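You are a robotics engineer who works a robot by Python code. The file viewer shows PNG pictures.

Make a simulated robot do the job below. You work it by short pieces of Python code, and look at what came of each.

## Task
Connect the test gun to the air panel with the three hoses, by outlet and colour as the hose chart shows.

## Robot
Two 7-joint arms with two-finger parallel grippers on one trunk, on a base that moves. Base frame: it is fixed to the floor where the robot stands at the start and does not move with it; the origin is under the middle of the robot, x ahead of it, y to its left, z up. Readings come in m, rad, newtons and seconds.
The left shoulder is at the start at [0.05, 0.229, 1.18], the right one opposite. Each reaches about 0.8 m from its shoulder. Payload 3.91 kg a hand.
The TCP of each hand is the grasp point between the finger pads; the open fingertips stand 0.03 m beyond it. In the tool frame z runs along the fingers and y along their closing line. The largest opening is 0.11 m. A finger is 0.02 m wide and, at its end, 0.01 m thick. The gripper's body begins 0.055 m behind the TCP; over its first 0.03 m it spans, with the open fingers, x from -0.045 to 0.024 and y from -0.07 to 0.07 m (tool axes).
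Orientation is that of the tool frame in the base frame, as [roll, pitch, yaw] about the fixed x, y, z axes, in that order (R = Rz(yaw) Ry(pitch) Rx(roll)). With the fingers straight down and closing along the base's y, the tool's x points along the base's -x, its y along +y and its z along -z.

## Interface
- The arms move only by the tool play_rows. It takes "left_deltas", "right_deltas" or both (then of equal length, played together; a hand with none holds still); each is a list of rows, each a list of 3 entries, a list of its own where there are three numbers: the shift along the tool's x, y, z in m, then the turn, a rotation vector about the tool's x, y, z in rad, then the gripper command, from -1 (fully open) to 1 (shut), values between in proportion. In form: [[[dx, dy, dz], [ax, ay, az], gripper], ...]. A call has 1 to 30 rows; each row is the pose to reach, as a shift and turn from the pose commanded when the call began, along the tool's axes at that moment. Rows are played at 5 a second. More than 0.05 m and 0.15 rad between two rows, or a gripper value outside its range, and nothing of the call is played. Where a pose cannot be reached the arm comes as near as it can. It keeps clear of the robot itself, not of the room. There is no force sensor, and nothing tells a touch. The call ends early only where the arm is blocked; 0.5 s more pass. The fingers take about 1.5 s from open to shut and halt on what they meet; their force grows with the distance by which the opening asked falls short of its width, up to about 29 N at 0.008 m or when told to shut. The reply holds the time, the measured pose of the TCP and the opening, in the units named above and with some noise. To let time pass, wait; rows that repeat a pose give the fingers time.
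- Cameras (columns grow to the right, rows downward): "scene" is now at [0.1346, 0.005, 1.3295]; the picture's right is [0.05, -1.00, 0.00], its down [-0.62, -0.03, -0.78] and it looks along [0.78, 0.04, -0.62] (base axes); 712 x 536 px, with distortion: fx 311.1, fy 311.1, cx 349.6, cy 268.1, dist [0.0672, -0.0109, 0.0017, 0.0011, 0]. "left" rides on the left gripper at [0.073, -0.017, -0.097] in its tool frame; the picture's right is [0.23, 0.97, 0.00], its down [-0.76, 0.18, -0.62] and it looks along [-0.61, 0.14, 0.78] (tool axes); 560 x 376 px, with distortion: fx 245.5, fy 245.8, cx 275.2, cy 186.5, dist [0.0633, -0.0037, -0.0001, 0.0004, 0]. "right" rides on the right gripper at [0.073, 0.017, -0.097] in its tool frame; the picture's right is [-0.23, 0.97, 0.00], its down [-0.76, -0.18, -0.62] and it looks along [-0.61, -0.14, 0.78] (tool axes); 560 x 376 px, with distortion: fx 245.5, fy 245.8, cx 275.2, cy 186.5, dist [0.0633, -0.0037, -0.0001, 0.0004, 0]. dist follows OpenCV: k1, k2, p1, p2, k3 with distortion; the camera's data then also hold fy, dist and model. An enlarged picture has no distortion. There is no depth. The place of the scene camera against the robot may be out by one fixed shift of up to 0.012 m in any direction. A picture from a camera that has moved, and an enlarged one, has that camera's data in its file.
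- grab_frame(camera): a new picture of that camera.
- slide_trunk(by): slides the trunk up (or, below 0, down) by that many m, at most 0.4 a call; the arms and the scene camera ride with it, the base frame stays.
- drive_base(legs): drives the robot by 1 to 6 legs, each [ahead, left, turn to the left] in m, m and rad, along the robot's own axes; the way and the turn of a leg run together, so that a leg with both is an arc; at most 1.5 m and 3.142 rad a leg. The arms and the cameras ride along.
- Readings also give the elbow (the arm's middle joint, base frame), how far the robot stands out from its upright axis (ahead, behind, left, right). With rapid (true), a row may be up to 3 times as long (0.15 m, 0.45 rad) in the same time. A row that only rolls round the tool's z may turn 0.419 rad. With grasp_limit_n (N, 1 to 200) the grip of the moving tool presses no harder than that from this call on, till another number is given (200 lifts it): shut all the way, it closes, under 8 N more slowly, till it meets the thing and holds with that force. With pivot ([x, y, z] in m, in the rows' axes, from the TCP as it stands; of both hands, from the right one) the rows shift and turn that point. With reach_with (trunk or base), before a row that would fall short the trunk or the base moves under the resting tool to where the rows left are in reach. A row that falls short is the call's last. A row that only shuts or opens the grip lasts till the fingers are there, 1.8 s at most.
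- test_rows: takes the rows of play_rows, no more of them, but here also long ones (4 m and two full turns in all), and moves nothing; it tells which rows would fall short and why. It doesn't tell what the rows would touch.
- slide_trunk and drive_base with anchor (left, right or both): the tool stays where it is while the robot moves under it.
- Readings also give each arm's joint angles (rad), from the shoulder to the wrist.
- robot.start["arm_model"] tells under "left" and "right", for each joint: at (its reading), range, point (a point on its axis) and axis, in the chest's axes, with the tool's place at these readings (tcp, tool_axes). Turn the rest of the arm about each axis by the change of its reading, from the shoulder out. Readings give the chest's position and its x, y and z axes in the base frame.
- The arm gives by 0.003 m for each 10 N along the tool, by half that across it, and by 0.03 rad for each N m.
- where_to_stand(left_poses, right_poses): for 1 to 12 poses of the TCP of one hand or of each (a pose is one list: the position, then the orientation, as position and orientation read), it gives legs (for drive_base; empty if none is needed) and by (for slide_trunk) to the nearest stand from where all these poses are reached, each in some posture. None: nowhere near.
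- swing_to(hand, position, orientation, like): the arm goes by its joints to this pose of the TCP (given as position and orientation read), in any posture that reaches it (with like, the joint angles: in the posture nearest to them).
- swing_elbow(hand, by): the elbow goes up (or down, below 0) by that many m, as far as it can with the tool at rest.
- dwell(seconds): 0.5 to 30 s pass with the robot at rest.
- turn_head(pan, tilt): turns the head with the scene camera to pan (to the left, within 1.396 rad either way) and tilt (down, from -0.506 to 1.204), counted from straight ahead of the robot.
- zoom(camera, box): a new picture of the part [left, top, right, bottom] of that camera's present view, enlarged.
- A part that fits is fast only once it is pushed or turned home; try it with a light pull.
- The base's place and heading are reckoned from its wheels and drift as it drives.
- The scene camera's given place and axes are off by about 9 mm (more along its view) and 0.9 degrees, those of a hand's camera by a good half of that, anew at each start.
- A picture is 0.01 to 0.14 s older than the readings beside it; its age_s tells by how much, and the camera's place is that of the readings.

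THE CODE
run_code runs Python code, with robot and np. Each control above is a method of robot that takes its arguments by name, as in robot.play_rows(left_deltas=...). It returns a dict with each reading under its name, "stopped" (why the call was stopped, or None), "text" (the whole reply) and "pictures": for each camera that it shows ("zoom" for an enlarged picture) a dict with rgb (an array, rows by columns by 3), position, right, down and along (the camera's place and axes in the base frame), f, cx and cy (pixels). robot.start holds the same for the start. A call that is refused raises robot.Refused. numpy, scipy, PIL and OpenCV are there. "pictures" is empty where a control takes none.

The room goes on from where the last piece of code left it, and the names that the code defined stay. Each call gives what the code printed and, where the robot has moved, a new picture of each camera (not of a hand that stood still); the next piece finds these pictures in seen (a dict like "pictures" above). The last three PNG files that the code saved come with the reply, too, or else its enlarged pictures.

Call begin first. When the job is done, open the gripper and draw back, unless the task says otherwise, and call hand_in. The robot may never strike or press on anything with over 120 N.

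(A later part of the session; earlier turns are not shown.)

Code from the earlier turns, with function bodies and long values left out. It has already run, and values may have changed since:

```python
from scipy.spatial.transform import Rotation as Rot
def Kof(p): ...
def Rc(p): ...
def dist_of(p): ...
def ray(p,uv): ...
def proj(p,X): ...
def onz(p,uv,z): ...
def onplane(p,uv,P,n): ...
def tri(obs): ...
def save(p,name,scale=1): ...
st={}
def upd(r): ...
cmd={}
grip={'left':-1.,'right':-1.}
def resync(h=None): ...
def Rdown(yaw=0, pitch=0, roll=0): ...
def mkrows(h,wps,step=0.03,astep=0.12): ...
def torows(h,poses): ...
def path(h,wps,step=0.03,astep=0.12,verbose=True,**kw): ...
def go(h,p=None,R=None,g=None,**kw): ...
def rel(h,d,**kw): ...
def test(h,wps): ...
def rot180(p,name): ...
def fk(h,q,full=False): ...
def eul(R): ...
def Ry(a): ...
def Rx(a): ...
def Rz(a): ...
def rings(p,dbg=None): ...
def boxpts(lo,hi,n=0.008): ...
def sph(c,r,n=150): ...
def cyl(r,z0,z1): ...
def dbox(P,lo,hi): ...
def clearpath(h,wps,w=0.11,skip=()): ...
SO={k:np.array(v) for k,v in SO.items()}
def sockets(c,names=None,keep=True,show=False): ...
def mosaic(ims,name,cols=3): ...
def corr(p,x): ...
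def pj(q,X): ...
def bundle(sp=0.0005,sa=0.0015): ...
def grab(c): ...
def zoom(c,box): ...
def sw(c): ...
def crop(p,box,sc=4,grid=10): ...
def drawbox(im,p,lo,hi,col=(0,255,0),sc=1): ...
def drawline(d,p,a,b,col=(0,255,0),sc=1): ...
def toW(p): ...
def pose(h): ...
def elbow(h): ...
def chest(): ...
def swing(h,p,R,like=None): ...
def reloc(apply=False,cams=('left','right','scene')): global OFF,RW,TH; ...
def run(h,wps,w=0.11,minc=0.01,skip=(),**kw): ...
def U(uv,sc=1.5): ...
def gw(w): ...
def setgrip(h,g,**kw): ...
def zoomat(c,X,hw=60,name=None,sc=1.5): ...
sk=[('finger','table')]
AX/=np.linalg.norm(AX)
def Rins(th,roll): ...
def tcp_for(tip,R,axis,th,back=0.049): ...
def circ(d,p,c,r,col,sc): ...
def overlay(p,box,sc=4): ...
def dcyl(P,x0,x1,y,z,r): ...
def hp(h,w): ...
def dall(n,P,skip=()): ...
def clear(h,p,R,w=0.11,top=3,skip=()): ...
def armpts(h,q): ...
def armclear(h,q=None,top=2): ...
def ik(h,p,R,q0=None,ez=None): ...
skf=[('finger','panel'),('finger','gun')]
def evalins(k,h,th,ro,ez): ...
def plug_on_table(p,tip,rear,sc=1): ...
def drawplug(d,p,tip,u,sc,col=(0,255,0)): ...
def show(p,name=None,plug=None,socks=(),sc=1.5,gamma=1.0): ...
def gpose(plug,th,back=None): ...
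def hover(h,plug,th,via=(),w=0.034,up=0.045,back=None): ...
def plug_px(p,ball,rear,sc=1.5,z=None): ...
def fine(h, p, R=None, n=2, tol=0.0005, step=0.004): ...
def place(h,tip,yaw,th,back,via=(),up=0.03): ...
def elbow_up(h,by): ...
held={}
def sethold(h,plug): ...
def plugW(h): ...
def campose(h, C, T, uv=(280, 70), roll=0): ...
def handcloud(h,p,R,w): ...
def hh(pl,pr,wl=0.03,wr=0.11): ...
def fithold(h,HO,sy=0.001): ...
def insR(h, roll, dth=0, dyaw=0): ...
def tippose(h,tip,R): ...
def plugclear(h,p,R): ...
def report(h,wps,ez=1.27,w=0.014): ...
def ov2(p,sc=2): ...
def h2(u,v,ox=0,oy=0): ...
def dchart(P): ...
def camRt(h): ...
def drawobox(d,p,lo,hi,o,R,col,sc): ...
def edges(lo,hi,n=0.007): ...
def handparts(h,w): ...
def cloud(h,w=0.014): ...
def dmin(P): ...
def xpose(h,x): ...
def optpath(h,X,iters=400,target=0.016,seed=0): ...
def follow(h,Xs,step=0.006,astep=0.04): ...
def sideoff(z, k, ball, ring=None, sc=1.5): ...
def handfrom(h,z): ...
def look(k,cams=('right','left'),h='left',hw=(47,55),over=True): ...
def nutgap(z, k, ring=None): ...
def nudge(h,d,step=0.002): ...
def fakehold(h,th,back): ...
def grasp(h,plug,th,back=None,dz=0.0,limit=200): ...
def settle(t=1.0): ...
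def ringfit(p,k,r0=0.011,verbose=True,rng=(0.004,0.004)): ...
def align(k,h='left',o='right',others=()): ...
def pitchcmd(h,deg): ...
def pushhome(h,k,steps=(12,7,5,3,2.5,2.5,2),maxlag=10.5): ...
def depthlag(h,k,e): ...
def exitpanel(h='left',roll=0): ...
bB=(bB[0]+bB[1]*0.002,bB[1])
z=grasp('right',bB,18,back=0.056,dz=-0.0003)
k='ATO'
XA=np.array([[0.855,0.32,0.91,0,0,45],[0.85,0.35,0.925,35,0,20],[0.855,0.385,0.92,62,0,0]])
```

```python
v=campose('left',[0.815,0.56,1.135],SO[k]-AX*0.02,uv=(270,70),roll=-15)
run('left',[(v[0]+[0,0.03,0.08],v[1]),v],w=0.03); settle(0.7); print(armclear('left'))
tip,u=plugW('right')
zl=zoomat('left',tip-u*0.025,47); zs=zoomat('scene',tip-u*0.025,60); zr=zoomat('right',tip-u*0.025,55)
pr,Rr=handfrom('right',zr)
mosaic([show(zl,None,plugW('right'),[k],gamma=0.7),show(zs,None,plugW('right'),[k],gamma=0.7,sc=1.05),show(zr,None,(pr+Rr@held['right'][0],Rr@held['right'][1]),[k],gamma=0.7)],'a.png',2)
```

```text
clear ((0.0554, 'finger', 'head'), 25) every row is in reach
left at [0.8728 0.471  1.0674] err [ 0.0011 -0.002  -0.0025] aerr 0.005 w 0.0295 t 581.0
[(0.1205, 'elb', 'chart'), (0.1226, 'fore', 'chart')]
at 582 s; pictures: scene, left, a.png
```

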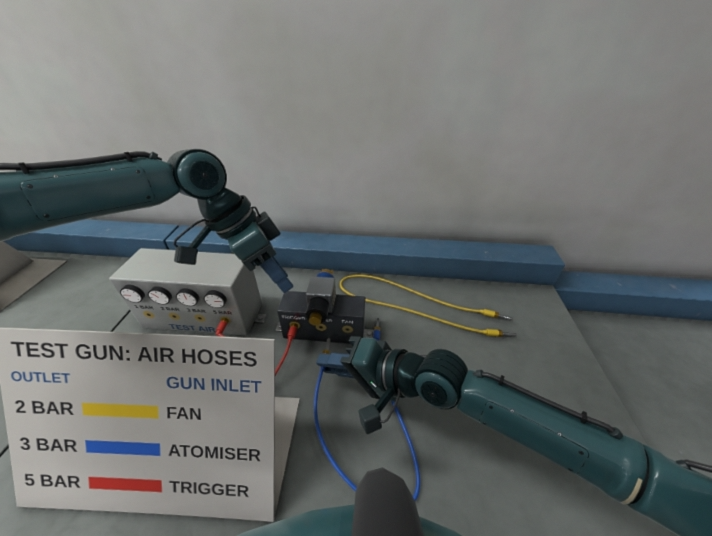

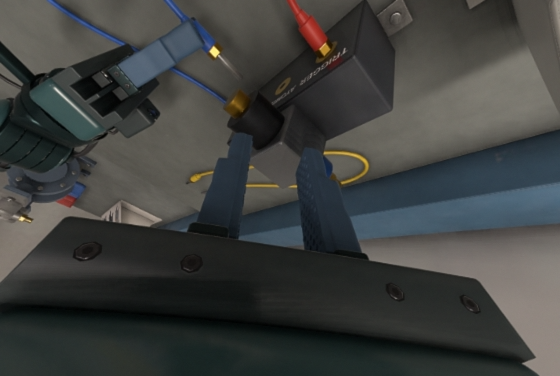

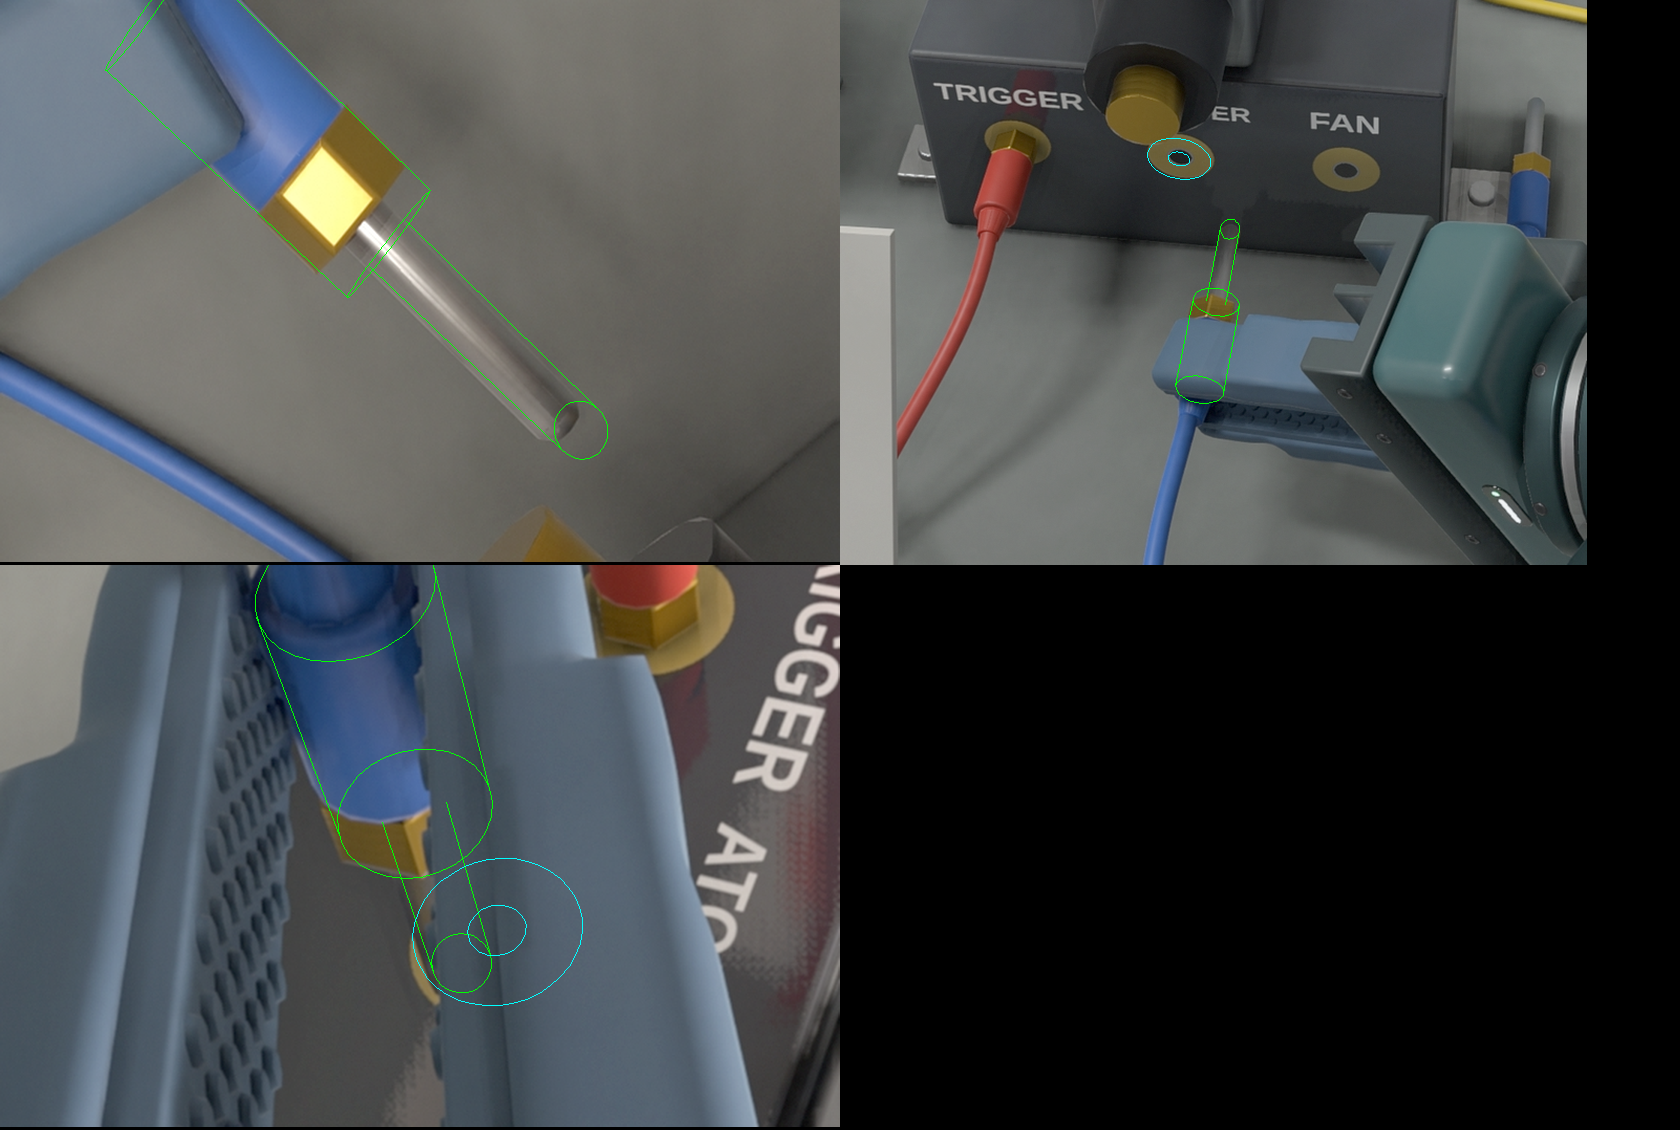

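```python
held['right']=(held['right'][0]-held['right'][1]*0.0015,held['right'][1])
follow('right',[np.r_[SO[k]-AX*0.015,62,0,0],np.r_[SO[k]-AX*0.004,62,0,0]]); print(st['right_joint angles'])
def look3(k,h='right',over=True):
    o='left' if h=='right' else 'right'
    Z=[zoomat(o,SO[k]-AX*0.015,47),zoomat(h,SO[k]-AX*0.015,55),zoomat('scene',SO[k]-AX*0.015,59)]
    p,R=handfrom(h,Z[1]); pl=(p+R@held[h][0],R@held[h][1]); print('tip by picture pose',pl[0])
    Z[2]['sc']=1.5; ims=[show(z,None,pl if over and i==1 else None,[k] if over and i==1 else [],gamma=0.7) for i,z in enumerate(Z)]
    ims[2]=ims[2][120:682,110:950]
    mosaic(ims,'a.png',2)
    if over:
        Sa=ringfit(Z[1],k)
        if Sa is not None: print('own camera: tip - socket mm',np.round((pl[0]-Sa)*1000,2))
        for i in (0,2):
            Sr=ringfit(Z[i],k,rng=(0.007,0.009))
            if Sr is not None: print('ring px',i,(proj(Z[i],Sr)+.5)*1.5+(0 if i==0 else np.array([-110,562-120])))
    return Z
Z=look3(k)
```

```text
tip [0.8724 0.4073 0.9092] want [0.872  0.4078 0.91  ] [(0.0193, 'body', 'table')] [(0.1053, 'wj', 'table')] elb [ 0.5972 -0.0337  1.0423]
tip [0.8832 0.4076 0.9095] want [0.883  0.4078 0.91  ] [(0.0196, 'body', 'table')] [(0.1044, 'wj', 'table')] elb [ 0.6061 -0.0274  1.0486]
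[0.709, 0.382, -1.267, 1.548, 1.122, -0.391, 1.037]
tip by picture pose [0.8833 0.4082 0.9098]
ATO apparent offset y,z mm [-1.93  0.61] inliers 61 rms 0.09
own camera: tip - socket mm [-3.71  2.38 -0.76]
ATO apparent offset y,z mm [-2.96 -1.83] inliers 111 rms 0.14
ring px 0 [498.6826 383.2839]
ATO apparent offset y,z mm [-0.75  1.44] inliers 115 rms 0.10
ring px 2 [439.9935 800.8704]
at 585 s; pictures: scene, right, a.png
```

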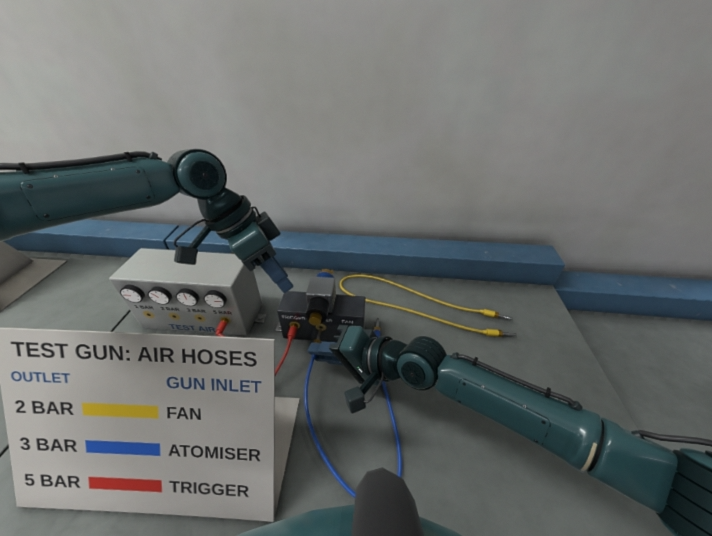

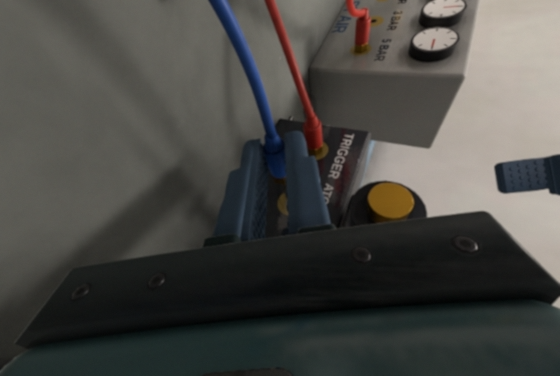

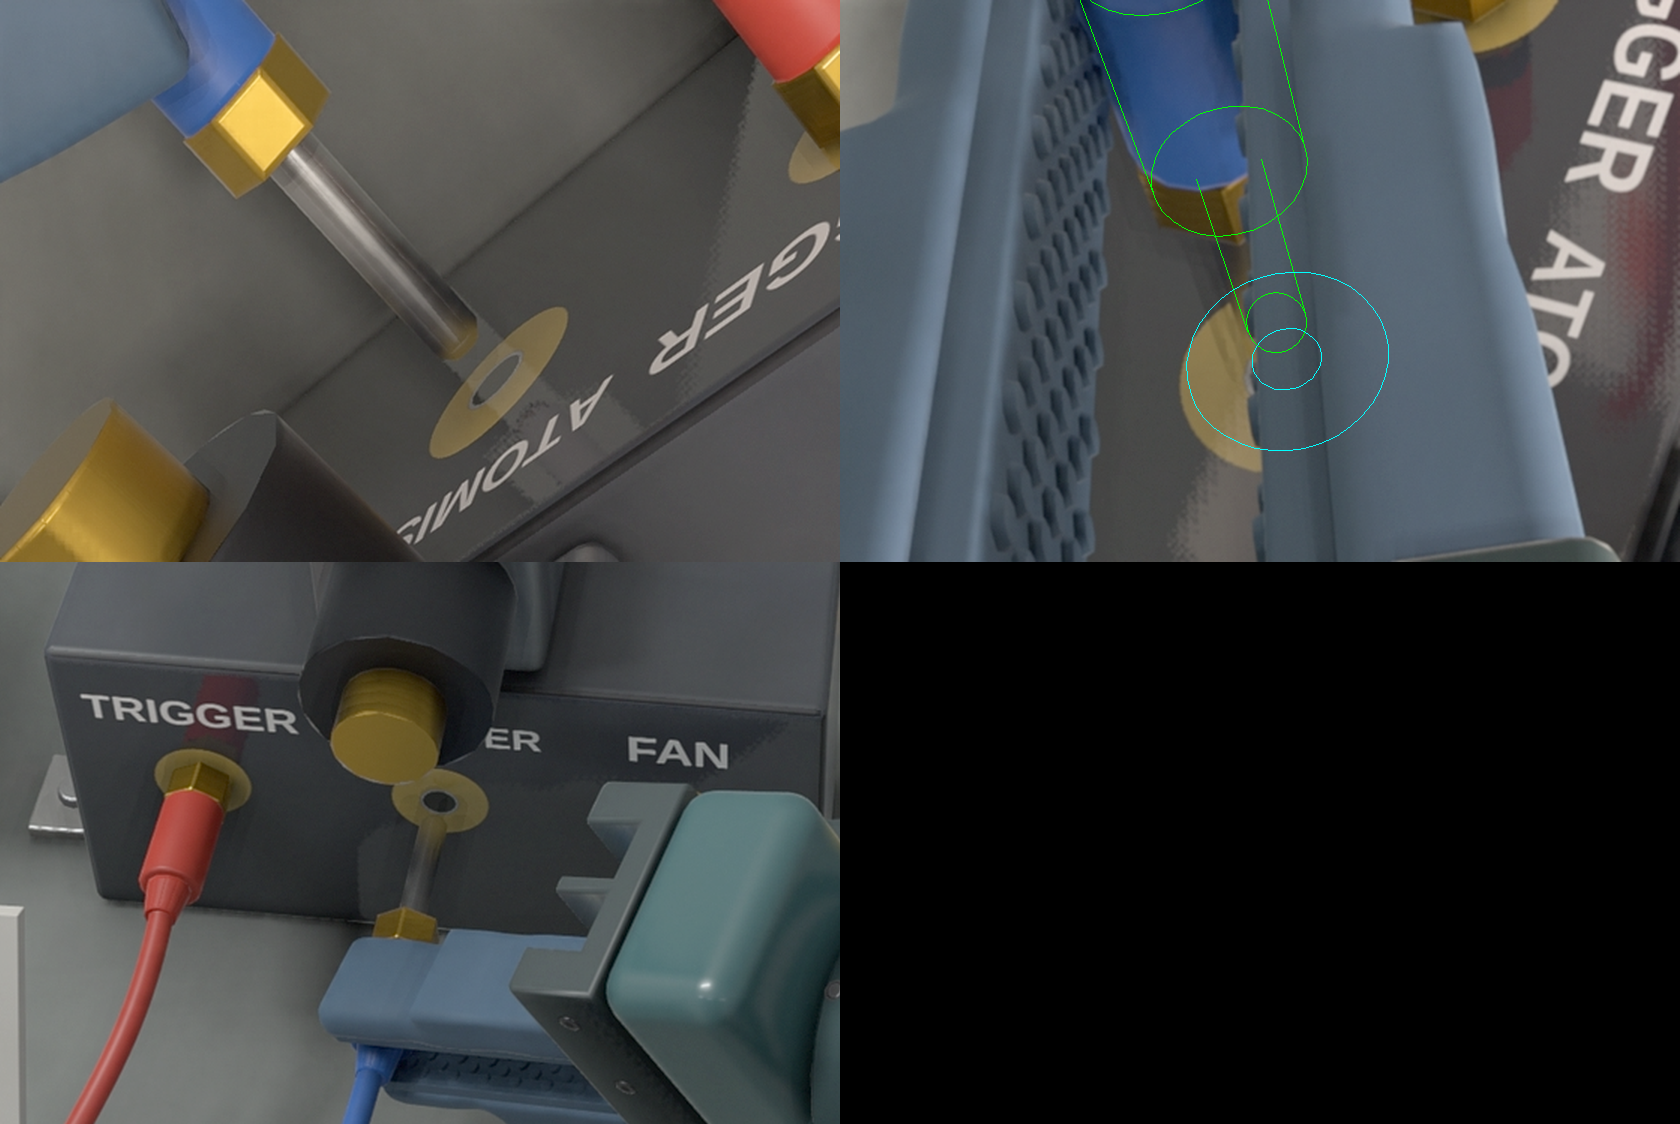

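```python
def HS(u,v): return U((u+110,v-562+120))
def reloff(Z,ball0,ring0,ball2,ring2):
    B=tri([(Z[0],U(ball0)),(Z[2],HS(*ball2))]); S_=tri([(Z[0],U(ring0)),(Z[2],HS(*ring2))]); d=(B[0]+AX*0.003-S_[0])*1000; print('tip - socket mm',d,'ray miss',B[1],S_[1]); return B[0],d
B,d=reloff(Z,(449,329),(498.7,383.3),(432,829),(440,800.9))
N=tri([(Z[0],U((285,147))),(Z[2],HS(408,920))]); print(N,(B-N[0])/np.linalg.norm(B-N[0]),np.linalg.norm(B-N[0]))
```

```text
tip - socket mm [-5.4645  0.3989  0.4001] ray miss [0.0005 0.0005] [0.0004 0.0004]
(array([0.8518, 0.4084, 0.9128]), array([0.0009, 0.0009])) [ 0.9988 -0.0411 -0.0272] 0.025961527325580384
at 585 s; pictures: none, as the robot has not moved
```

```python
nudge('right',[2,-0.4,-0.3]); nudge('right',AX*11)
Z=look3(k,over=False)
```

```text
tip [0.8839 0.4088 0.9091] dir [ 1.     -0.0055 -0.0003] cmd err [-1.1  1.4 -0.6] w 0.0123
tip [0.8965 0.4091 0.9087] dir [ 1.     -0.0065 -0.0041] cmd err [ 0.6  1.7 -0.8] w 0.0123
tip by picture pose [0.8971 0.4088 0.9077]
at 588 s; pictures: scene, right, a.png
```

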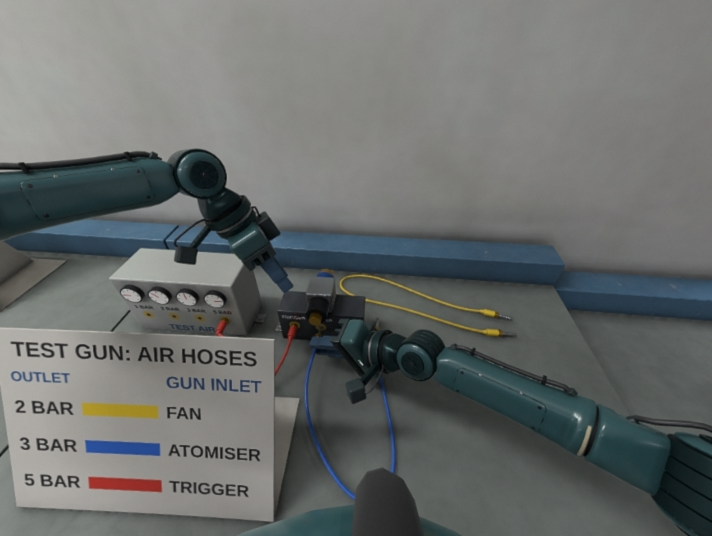

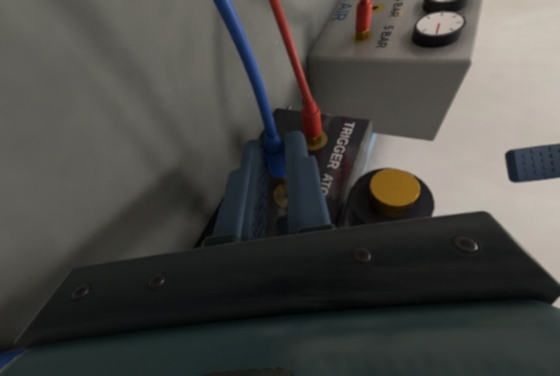

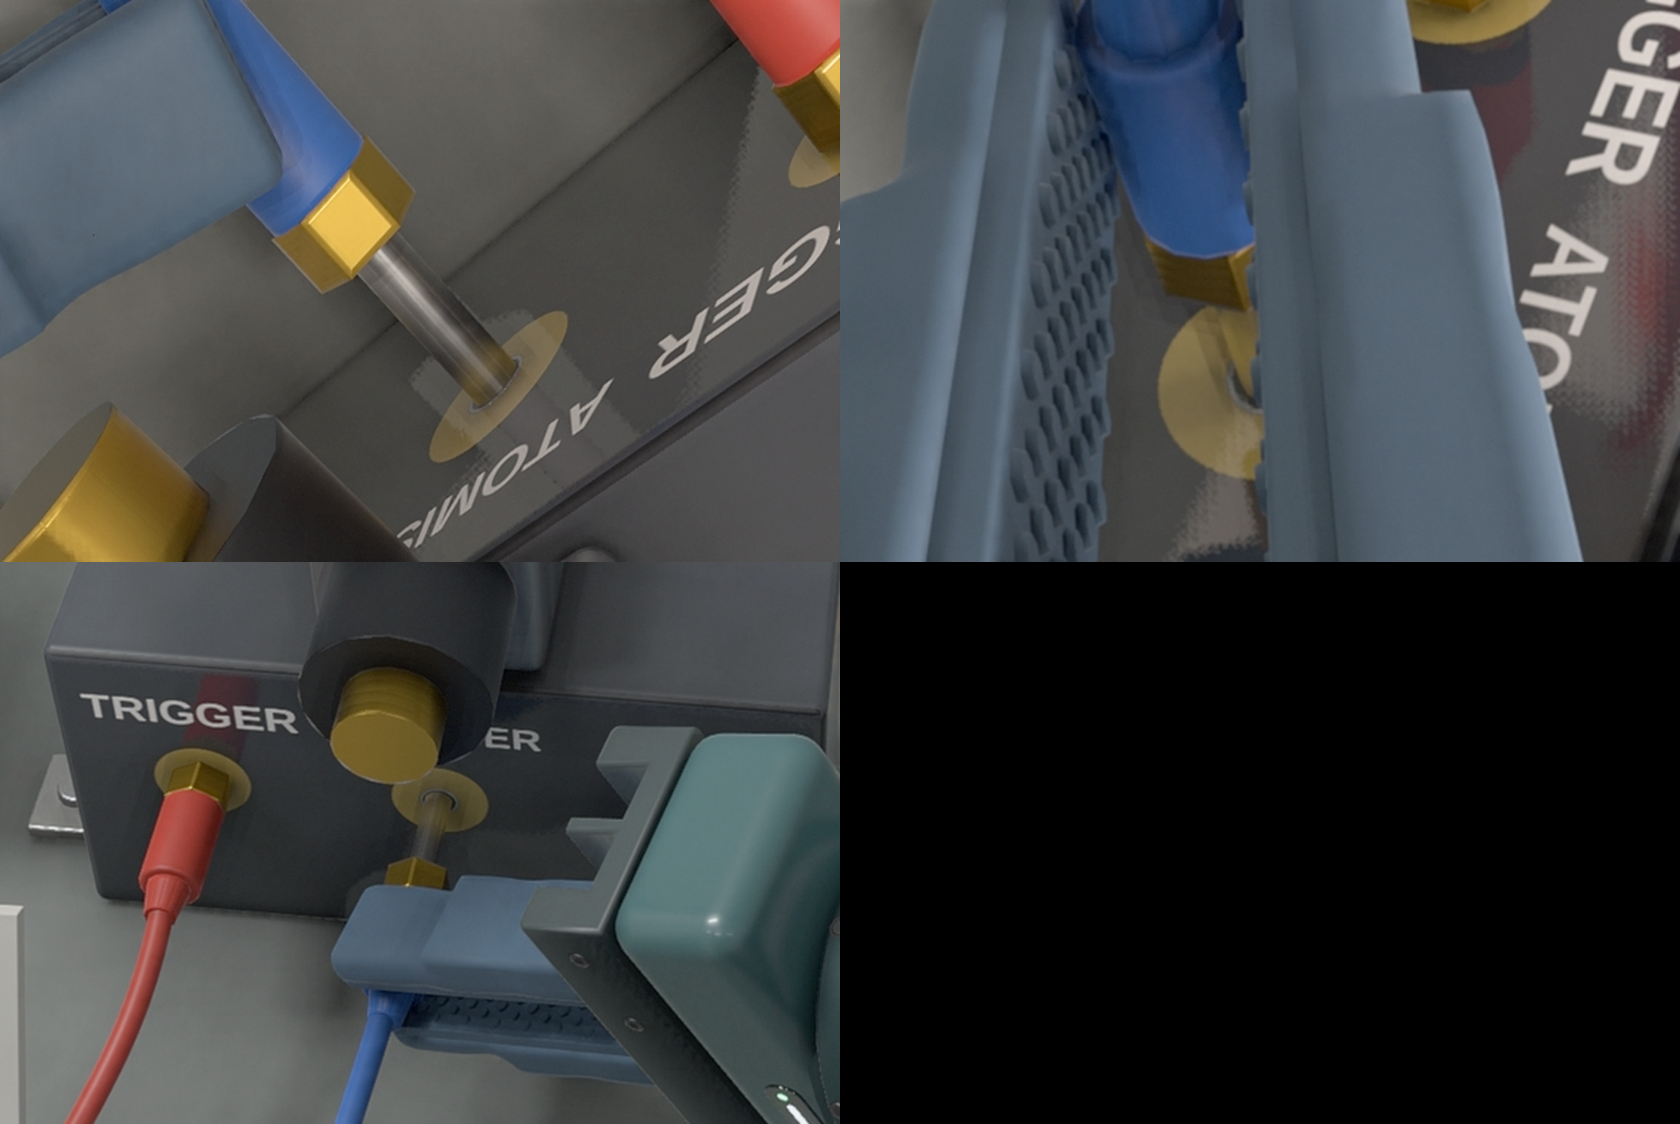

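```python
def pitchcmd(h,deg):
    p,R=cmd[h]; c=p+R@(held[h][0]-held[h][1]*0.03); Q=Rot.from_rotvec(-np.radians(deg)*R[:,1]).as_matrix()
    poses=[(c+Q@(p-c),Q@R,grip[h])]; upd(robot.play_rows(**{h+'_deltas':torows(h,poses)})); cmd[h]=poses[0][:2]
def push(h,k,steps,maxlag=11.5):
    for s in steps:
        e=nudge(h,AX*s); d,l=depthlag(h,k,e)
        if l>maxlag: break
    return d,l
push('right',k,[10]); pitchcmd('right',1.1); push('right',k,[7,4,3,3,2.5,2.5])
Z=look3(k,over=False); print(clear('right',*pose('right'),0.014,2,skf))
```

```text
tip [0.9028 0.4078 0.9096] dir [ 1.     -0.0013 -0.0029] cmd err [-3.   0.2  0. ] w 0.0123
   depth 15.9 lag 3.0
tip [0.9064 0.4081 0.9092] dir [ 0.9999 -0.011   0.0044] cmd err [-6.2  0.6 -0.6] w 0.0123
   depth 19.4 lag 6.2
tip [0.907  0.4071 0.9098] dir [ 1.     -0.009   0.0015] cmd err [-9.6 -0.5  0.2] w 0.0123
   depth 20.0 lag 9.6
tip [0.908  0.4077 0.9102] dir [ 1.     -0.0002 -0.0007] cmd err [-11.3  -0.4   0.8] w 0.0123
   depth 21.0 lag 11.3
tip [0.9104 0.4082 0.9079] dir [ 1.     -0.0012 -0.0007] cmd err [-12.    0.2  -1.5] w 0.0123
   depth 23.4 lag 12.0
tip by picture pose [0.9122 0.4085 0.908 ]
[(0.015, 'box', 'gun'), (0.0164, 'finger', 'barrel')]
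at 596 s; pictures: scene, right, a.png
```

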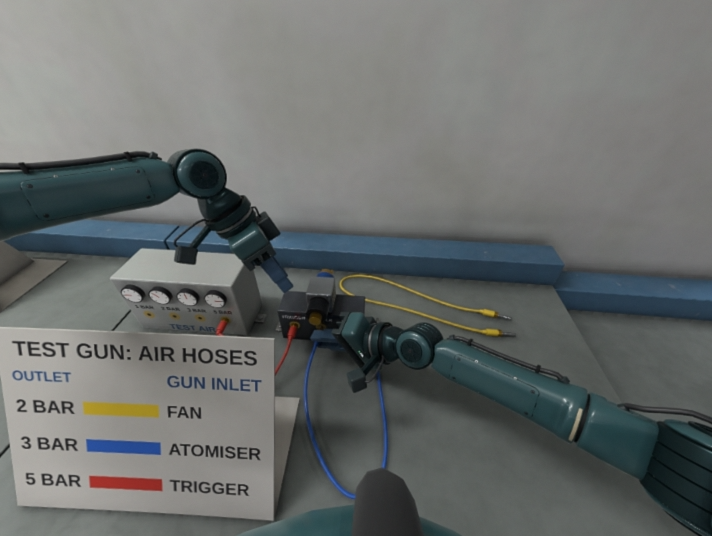

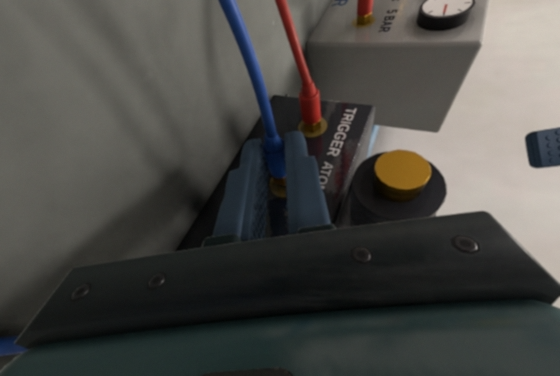

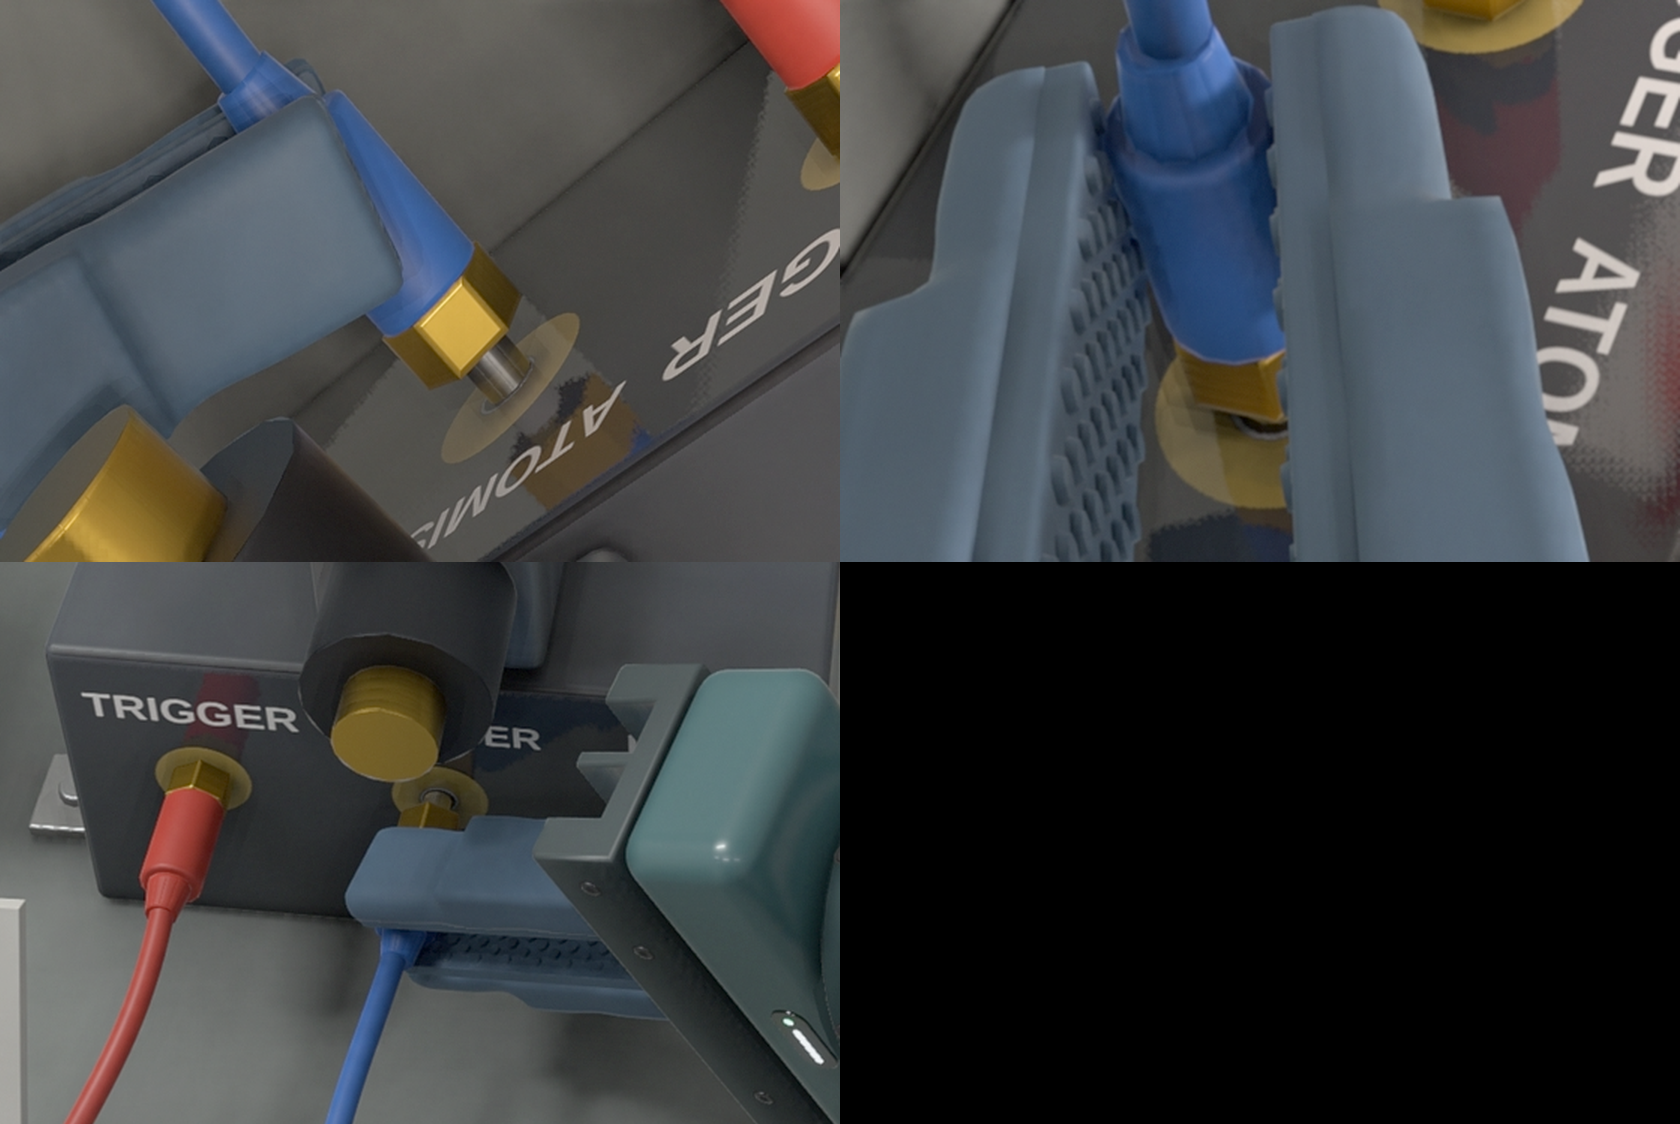

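```python
push('right',k,[2.5,2.5,2,1.5],maxlag=14.5)
Z=look3(k,over=False); print(clear('right',*pose('right'),0.014,2,skf))
```

```text
tip [0.9146 0.4076 0.9095] dir [ 1.     -0.0005 -0.0032] cmd err [-10.2  -0.5   0.2] w 0.0123
   depth 27.6 lag 10.2
tip [0.916  0.4074 0.9084] dir [ 1.     -0.0005 -0.0032] cmd err [-11.3  -0.7  -0.9] w 0.0123
   depth 29.0 lag 11.3
tip [0.917  0.4073 0.909 ] dir [ 1.     -0.0008 -0.0037] cmd err [-12.3  -0.7  -0.2] w 0.0123
   depth 30.1 lag 12.3
tip [0.9185 0.4075 0.9094] dir [ 1.      0.0045 -0.0032] cmd err [-12.2  -0.8   0.1] w 0.0123
   depth 31.5 lag 12.2
tip by picture pose [0.9194 0.4095 0.9085]
[(0.0068, 'box', 'gun'), (0.0151, 'finger', 'barrel')]
at 601 s; pictures: scene, right, a.png
```

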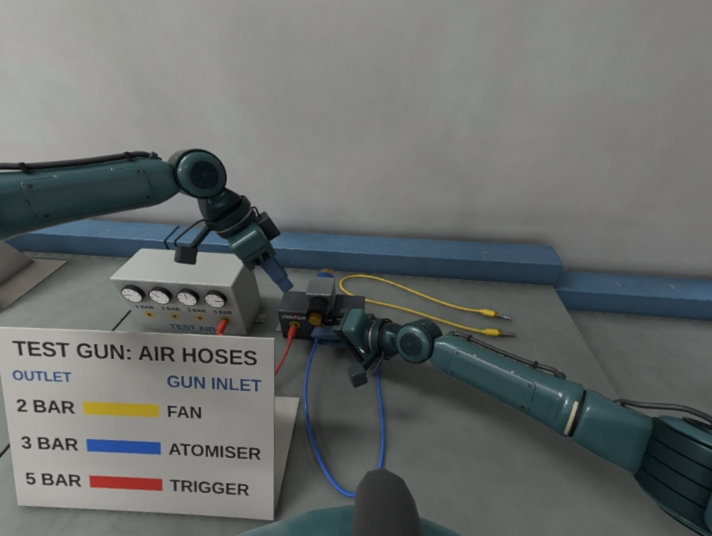

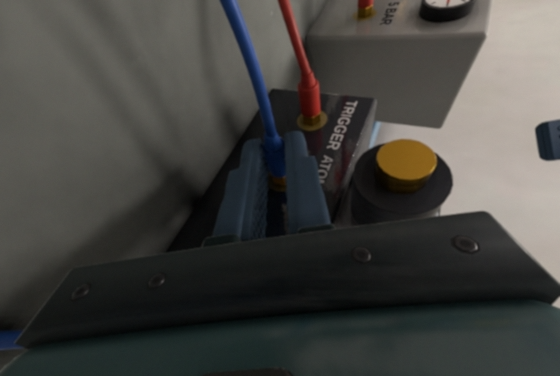

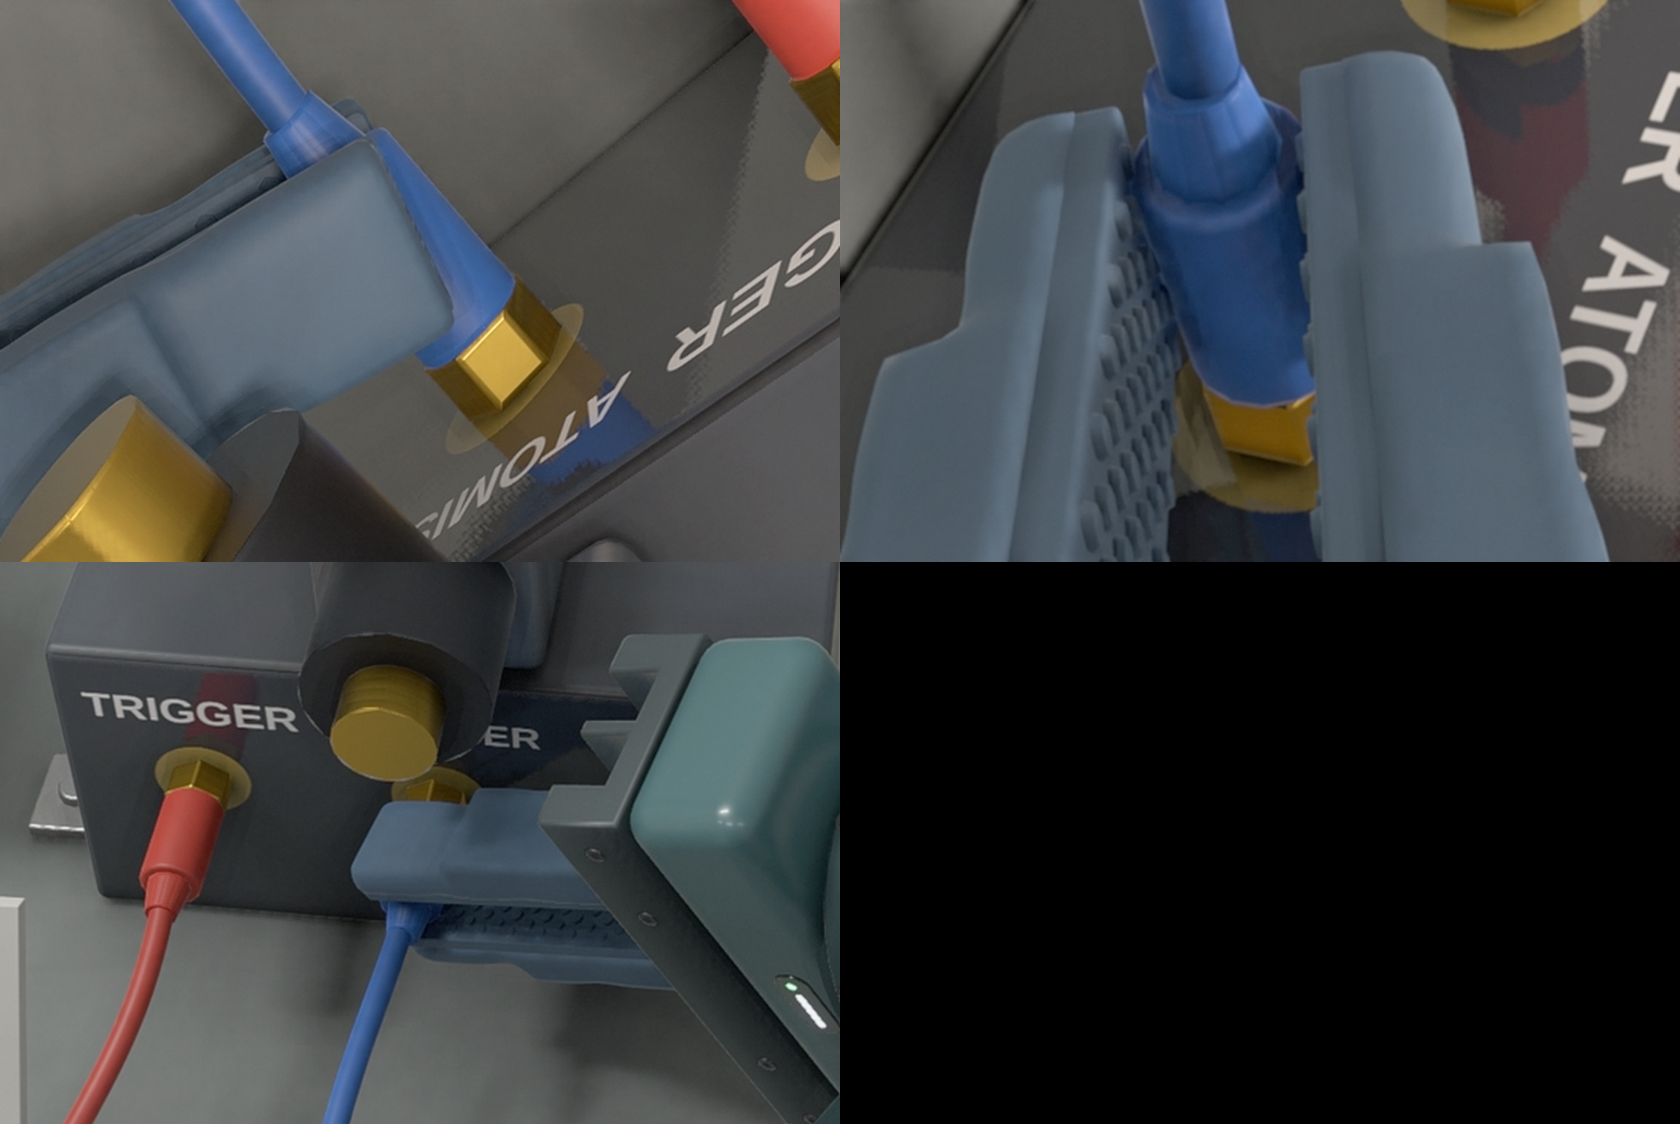

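```python
def finish(h,k,o):
    d,l=push(h,k,[1.5],20)
    nudge(h,-AX*(l-0.5)); pitchcmd(h,-1.1); nudge(h,-AX*3); z1=zoomat(o,SO[k]-AX*0.015,47); nudge(h,AX*3)
    setgrip(h,gw(0.024)); z2=zoomat(o,SO[k]-AX*0.015,47)
    mosaic([show(z1,gamma=0.7),show(z2,gamma=0.7)],'a.png')
finish('right',k,'left')
p,R=cmd['right']
wp=[(p-R[:,2]*0.025,R),(p-R[:,2]*0.05+[-0.025,0,0.01],R),([0.78,0.24,1.02],Rins(15,30)),([0.74,0.10,1.05],Rdown(10,15))]
run('right',wp,w=0.024,skip=skf,step=0.012,astep=0.07,minc=0.006); settle(1)
zs=zoomat('scene',[0.82,0.33,0.868],110,'b.png',1.5)
```

```text
tip [0.9192 0.4085 0.9085] dir [ 1.      0.0055 -0.0022] cmd err [-13.    0.1  -0.8] w 0.0123
   depth 32.2 lag 13.0
tip [0.9193 0.4073 0.909 ] dir [ 0.9998 -0.016   0.0082] cmd err [-1.   0.2 -1. ] w 0.0123
tip [0.9194 0.4072 0.909 ] dir [ 0.9999 -0.009   0.0044] cmd err [ 1.8  0.2 -1.1] w 0.0123
tip [0.9193 0.4074 0.909 ] dir [ 1.     -0.004   0.0044] cmd err [-1.2  0.1 -1.1] w 0.0123
right width 0.0237
clear ((0.0098, 'finger', 'barrel'), 0) every row is in reach
right at [0.739  0.1008 1.0502] err [-0.001   0.0008  0.0002] aerr 0.005 w 0.0237 t 615.3
at 616 s; pictures: scene, right, a.png, b.png
```

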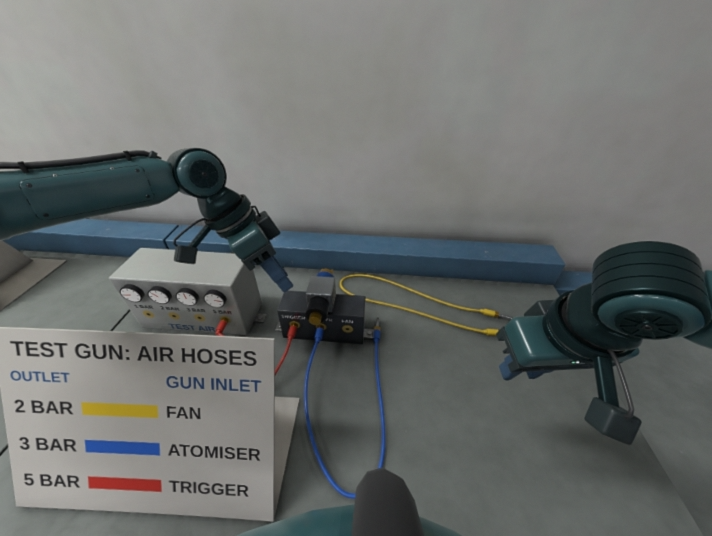

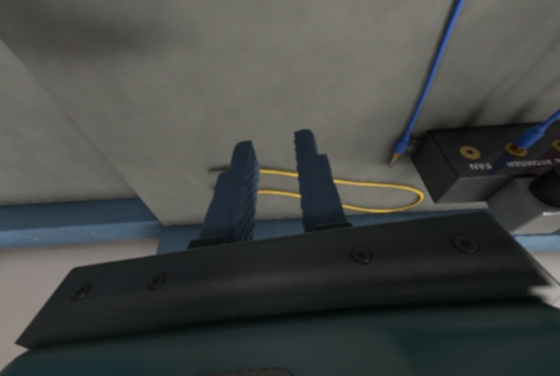

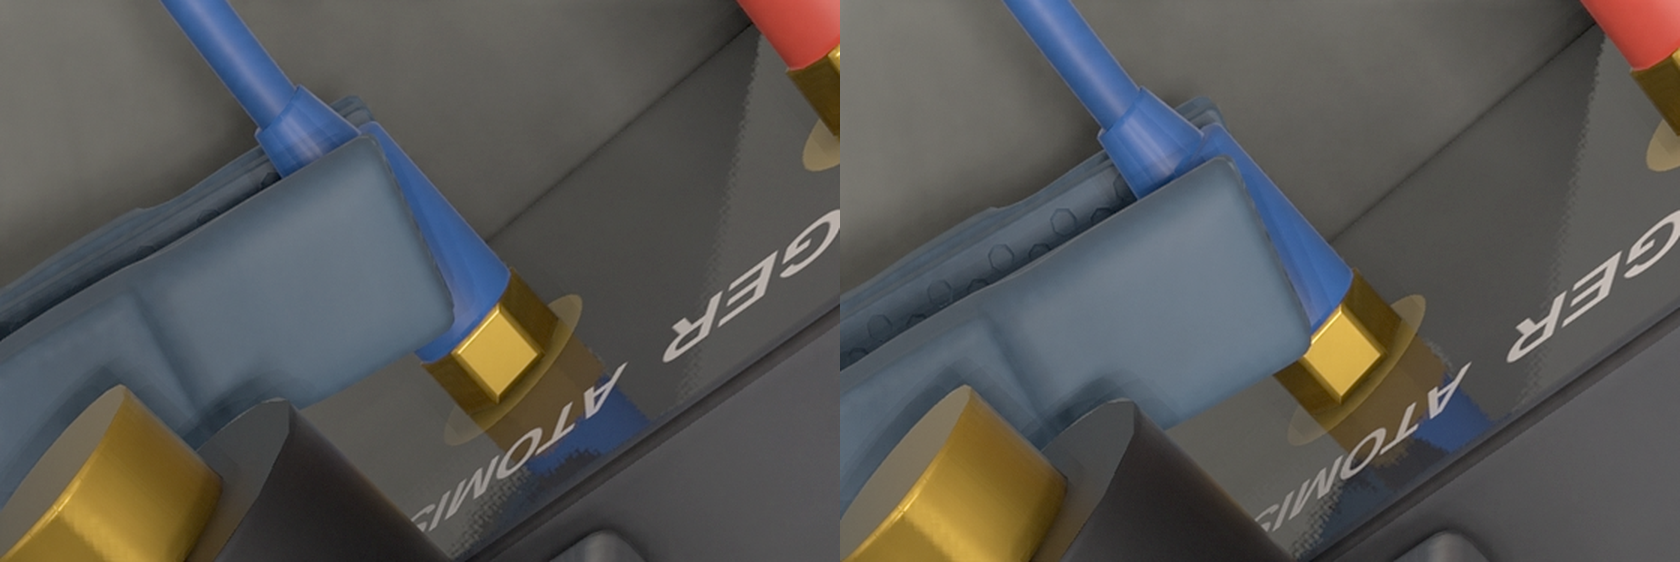

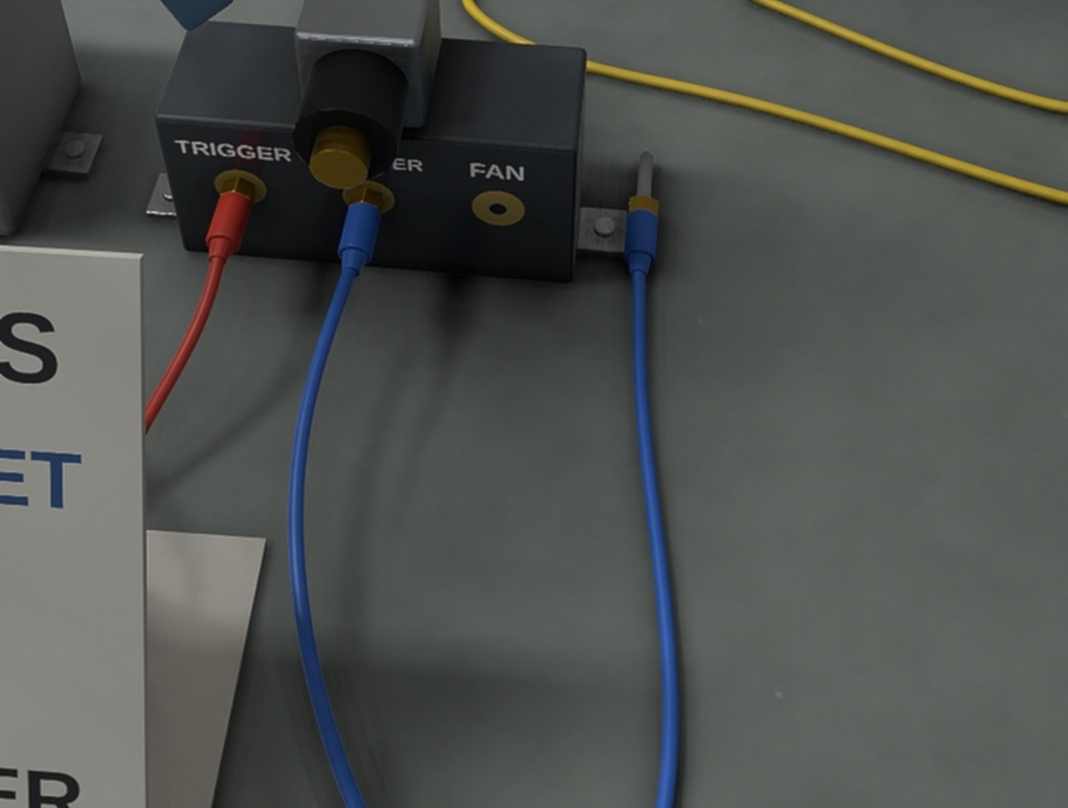

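```python
bA=plug_px(zs,(646,160),(640,252))
for n,uv,zz in [('tab FR',(627,254),0.862),('tab FL',(580,251),0.862),('tab BR',(627,210),0.862),('bolt',(604,225),0.867)]: print(n,onz(zs,U(uv),zz))
print('gun top FR',onplane(zs,U((578,152)),[0.8865,0,0],[1,0,0]),'gun bottom FR',onplane(zs,U((574,281)),[0.8865,0,0],[1,0,0]))
run('right',[([0.70,-0.08,1.05],Rdown(40,20))],w=0.024)
p,R=gpose(bA,16); print(clear('left',p,R,0.02,4,sk))
run('left',[(cmd['left'][0]+[0,0,0.04],None),([0.88,0.30,1.06],Rdown(-10,16)),(p+[0,-0.005,0.075],R)],w=0.03); settle(0.7)
z=zoomat('left',bA[0]-bA[1]*0.035,90); show(z,'a.png',bA,gamma=0.6); print(armclear('left'))
```

```text
tip [0.9612 0.2899 0.8675] len 0.0529 (0.057) yaw -1.2
tab FR [0.9058 0.2967 0.862 ]
tab FL [0.9055 0.3176 0.862 ]
tab BR [0.9304 0.2976 0.862 ]
bolt [0.917  0.3077 0.867 ]
gun top FR [0.8865 0.3197 0.9508] gun bottom FR [0.8865 0.3191 0.8657]
clear ((0.1573, 'finger', 'table'), 2) every row is in reach
right at [ 0.7017 -0.0831  1.049 ] err [ 0.0017 -0.0031 -0.001 ] aerr 0.002 w 0.0237 t 618.2
[(0.0016, 'finger', 'gun'), (0.0022, 'body', 'gun'), (0.0151, 'box', 'gun'), (0.0257, 'body', 'head')]
clear ((0.0073, 'finger', 'gun'), 26) every row is in reach
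Traceback (most recent call last):
  File "code123", line 7, in <module>
    run('left',[(cmd['left'][0]+[0,0,0.04],None),([0.88,0.30,1.06],Rdown(-10,16)),(p+[0,-0.005,0.075],R)],w=0.03); settle(0.7)
    ~~~^^^^^^^^^^^^^^^^^^^^^^^^^^^^^^^^^^^^^^^^^^^^^^^^^^^^^^^^^^^^^^^^^^^^^^^^^^^^^^^^^^^^^^^^^^^^^^^^^^^^^^^^^^
  File "code34", line 6, in run
    if c[0][0]<minc or 'every row' not in t: raise RuntimeError('not run')
                                             ^^^^^^^^^^^^^^^^^^^^^^^^^^^^^
RuntimeError: not run
at 618 s; pictures: scene, right
```

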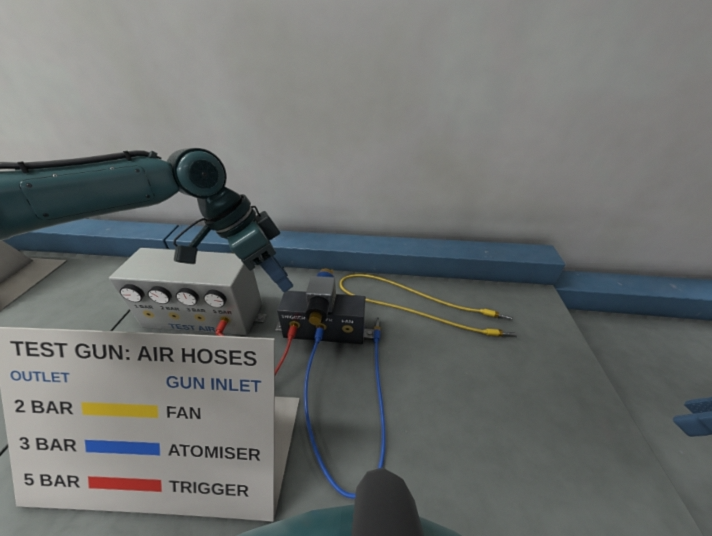

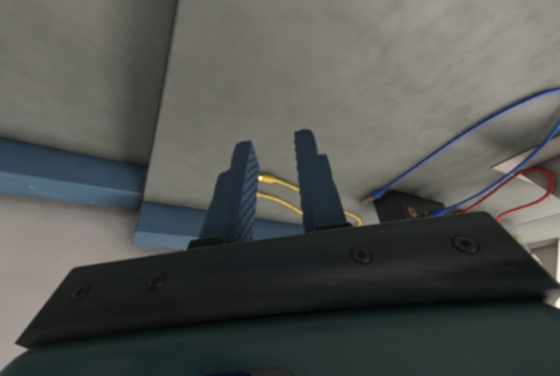

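```python
s=grab('scene'); show(s,'a.png',sc=2)
z=zoomat('scene',np.array([0.88,0.25,0.87]),110); show(z,'b.png',bA,sc=2)
l=grab('left'); show(l,'c.png',sc=2)
print(bA)
```

```text
(array([0.9612, 0.2899, 0.8675]), array([ 0.9998, -0.0211,  0.    ]))
at 618 s; pictures: a.png, b.png, c.png
```

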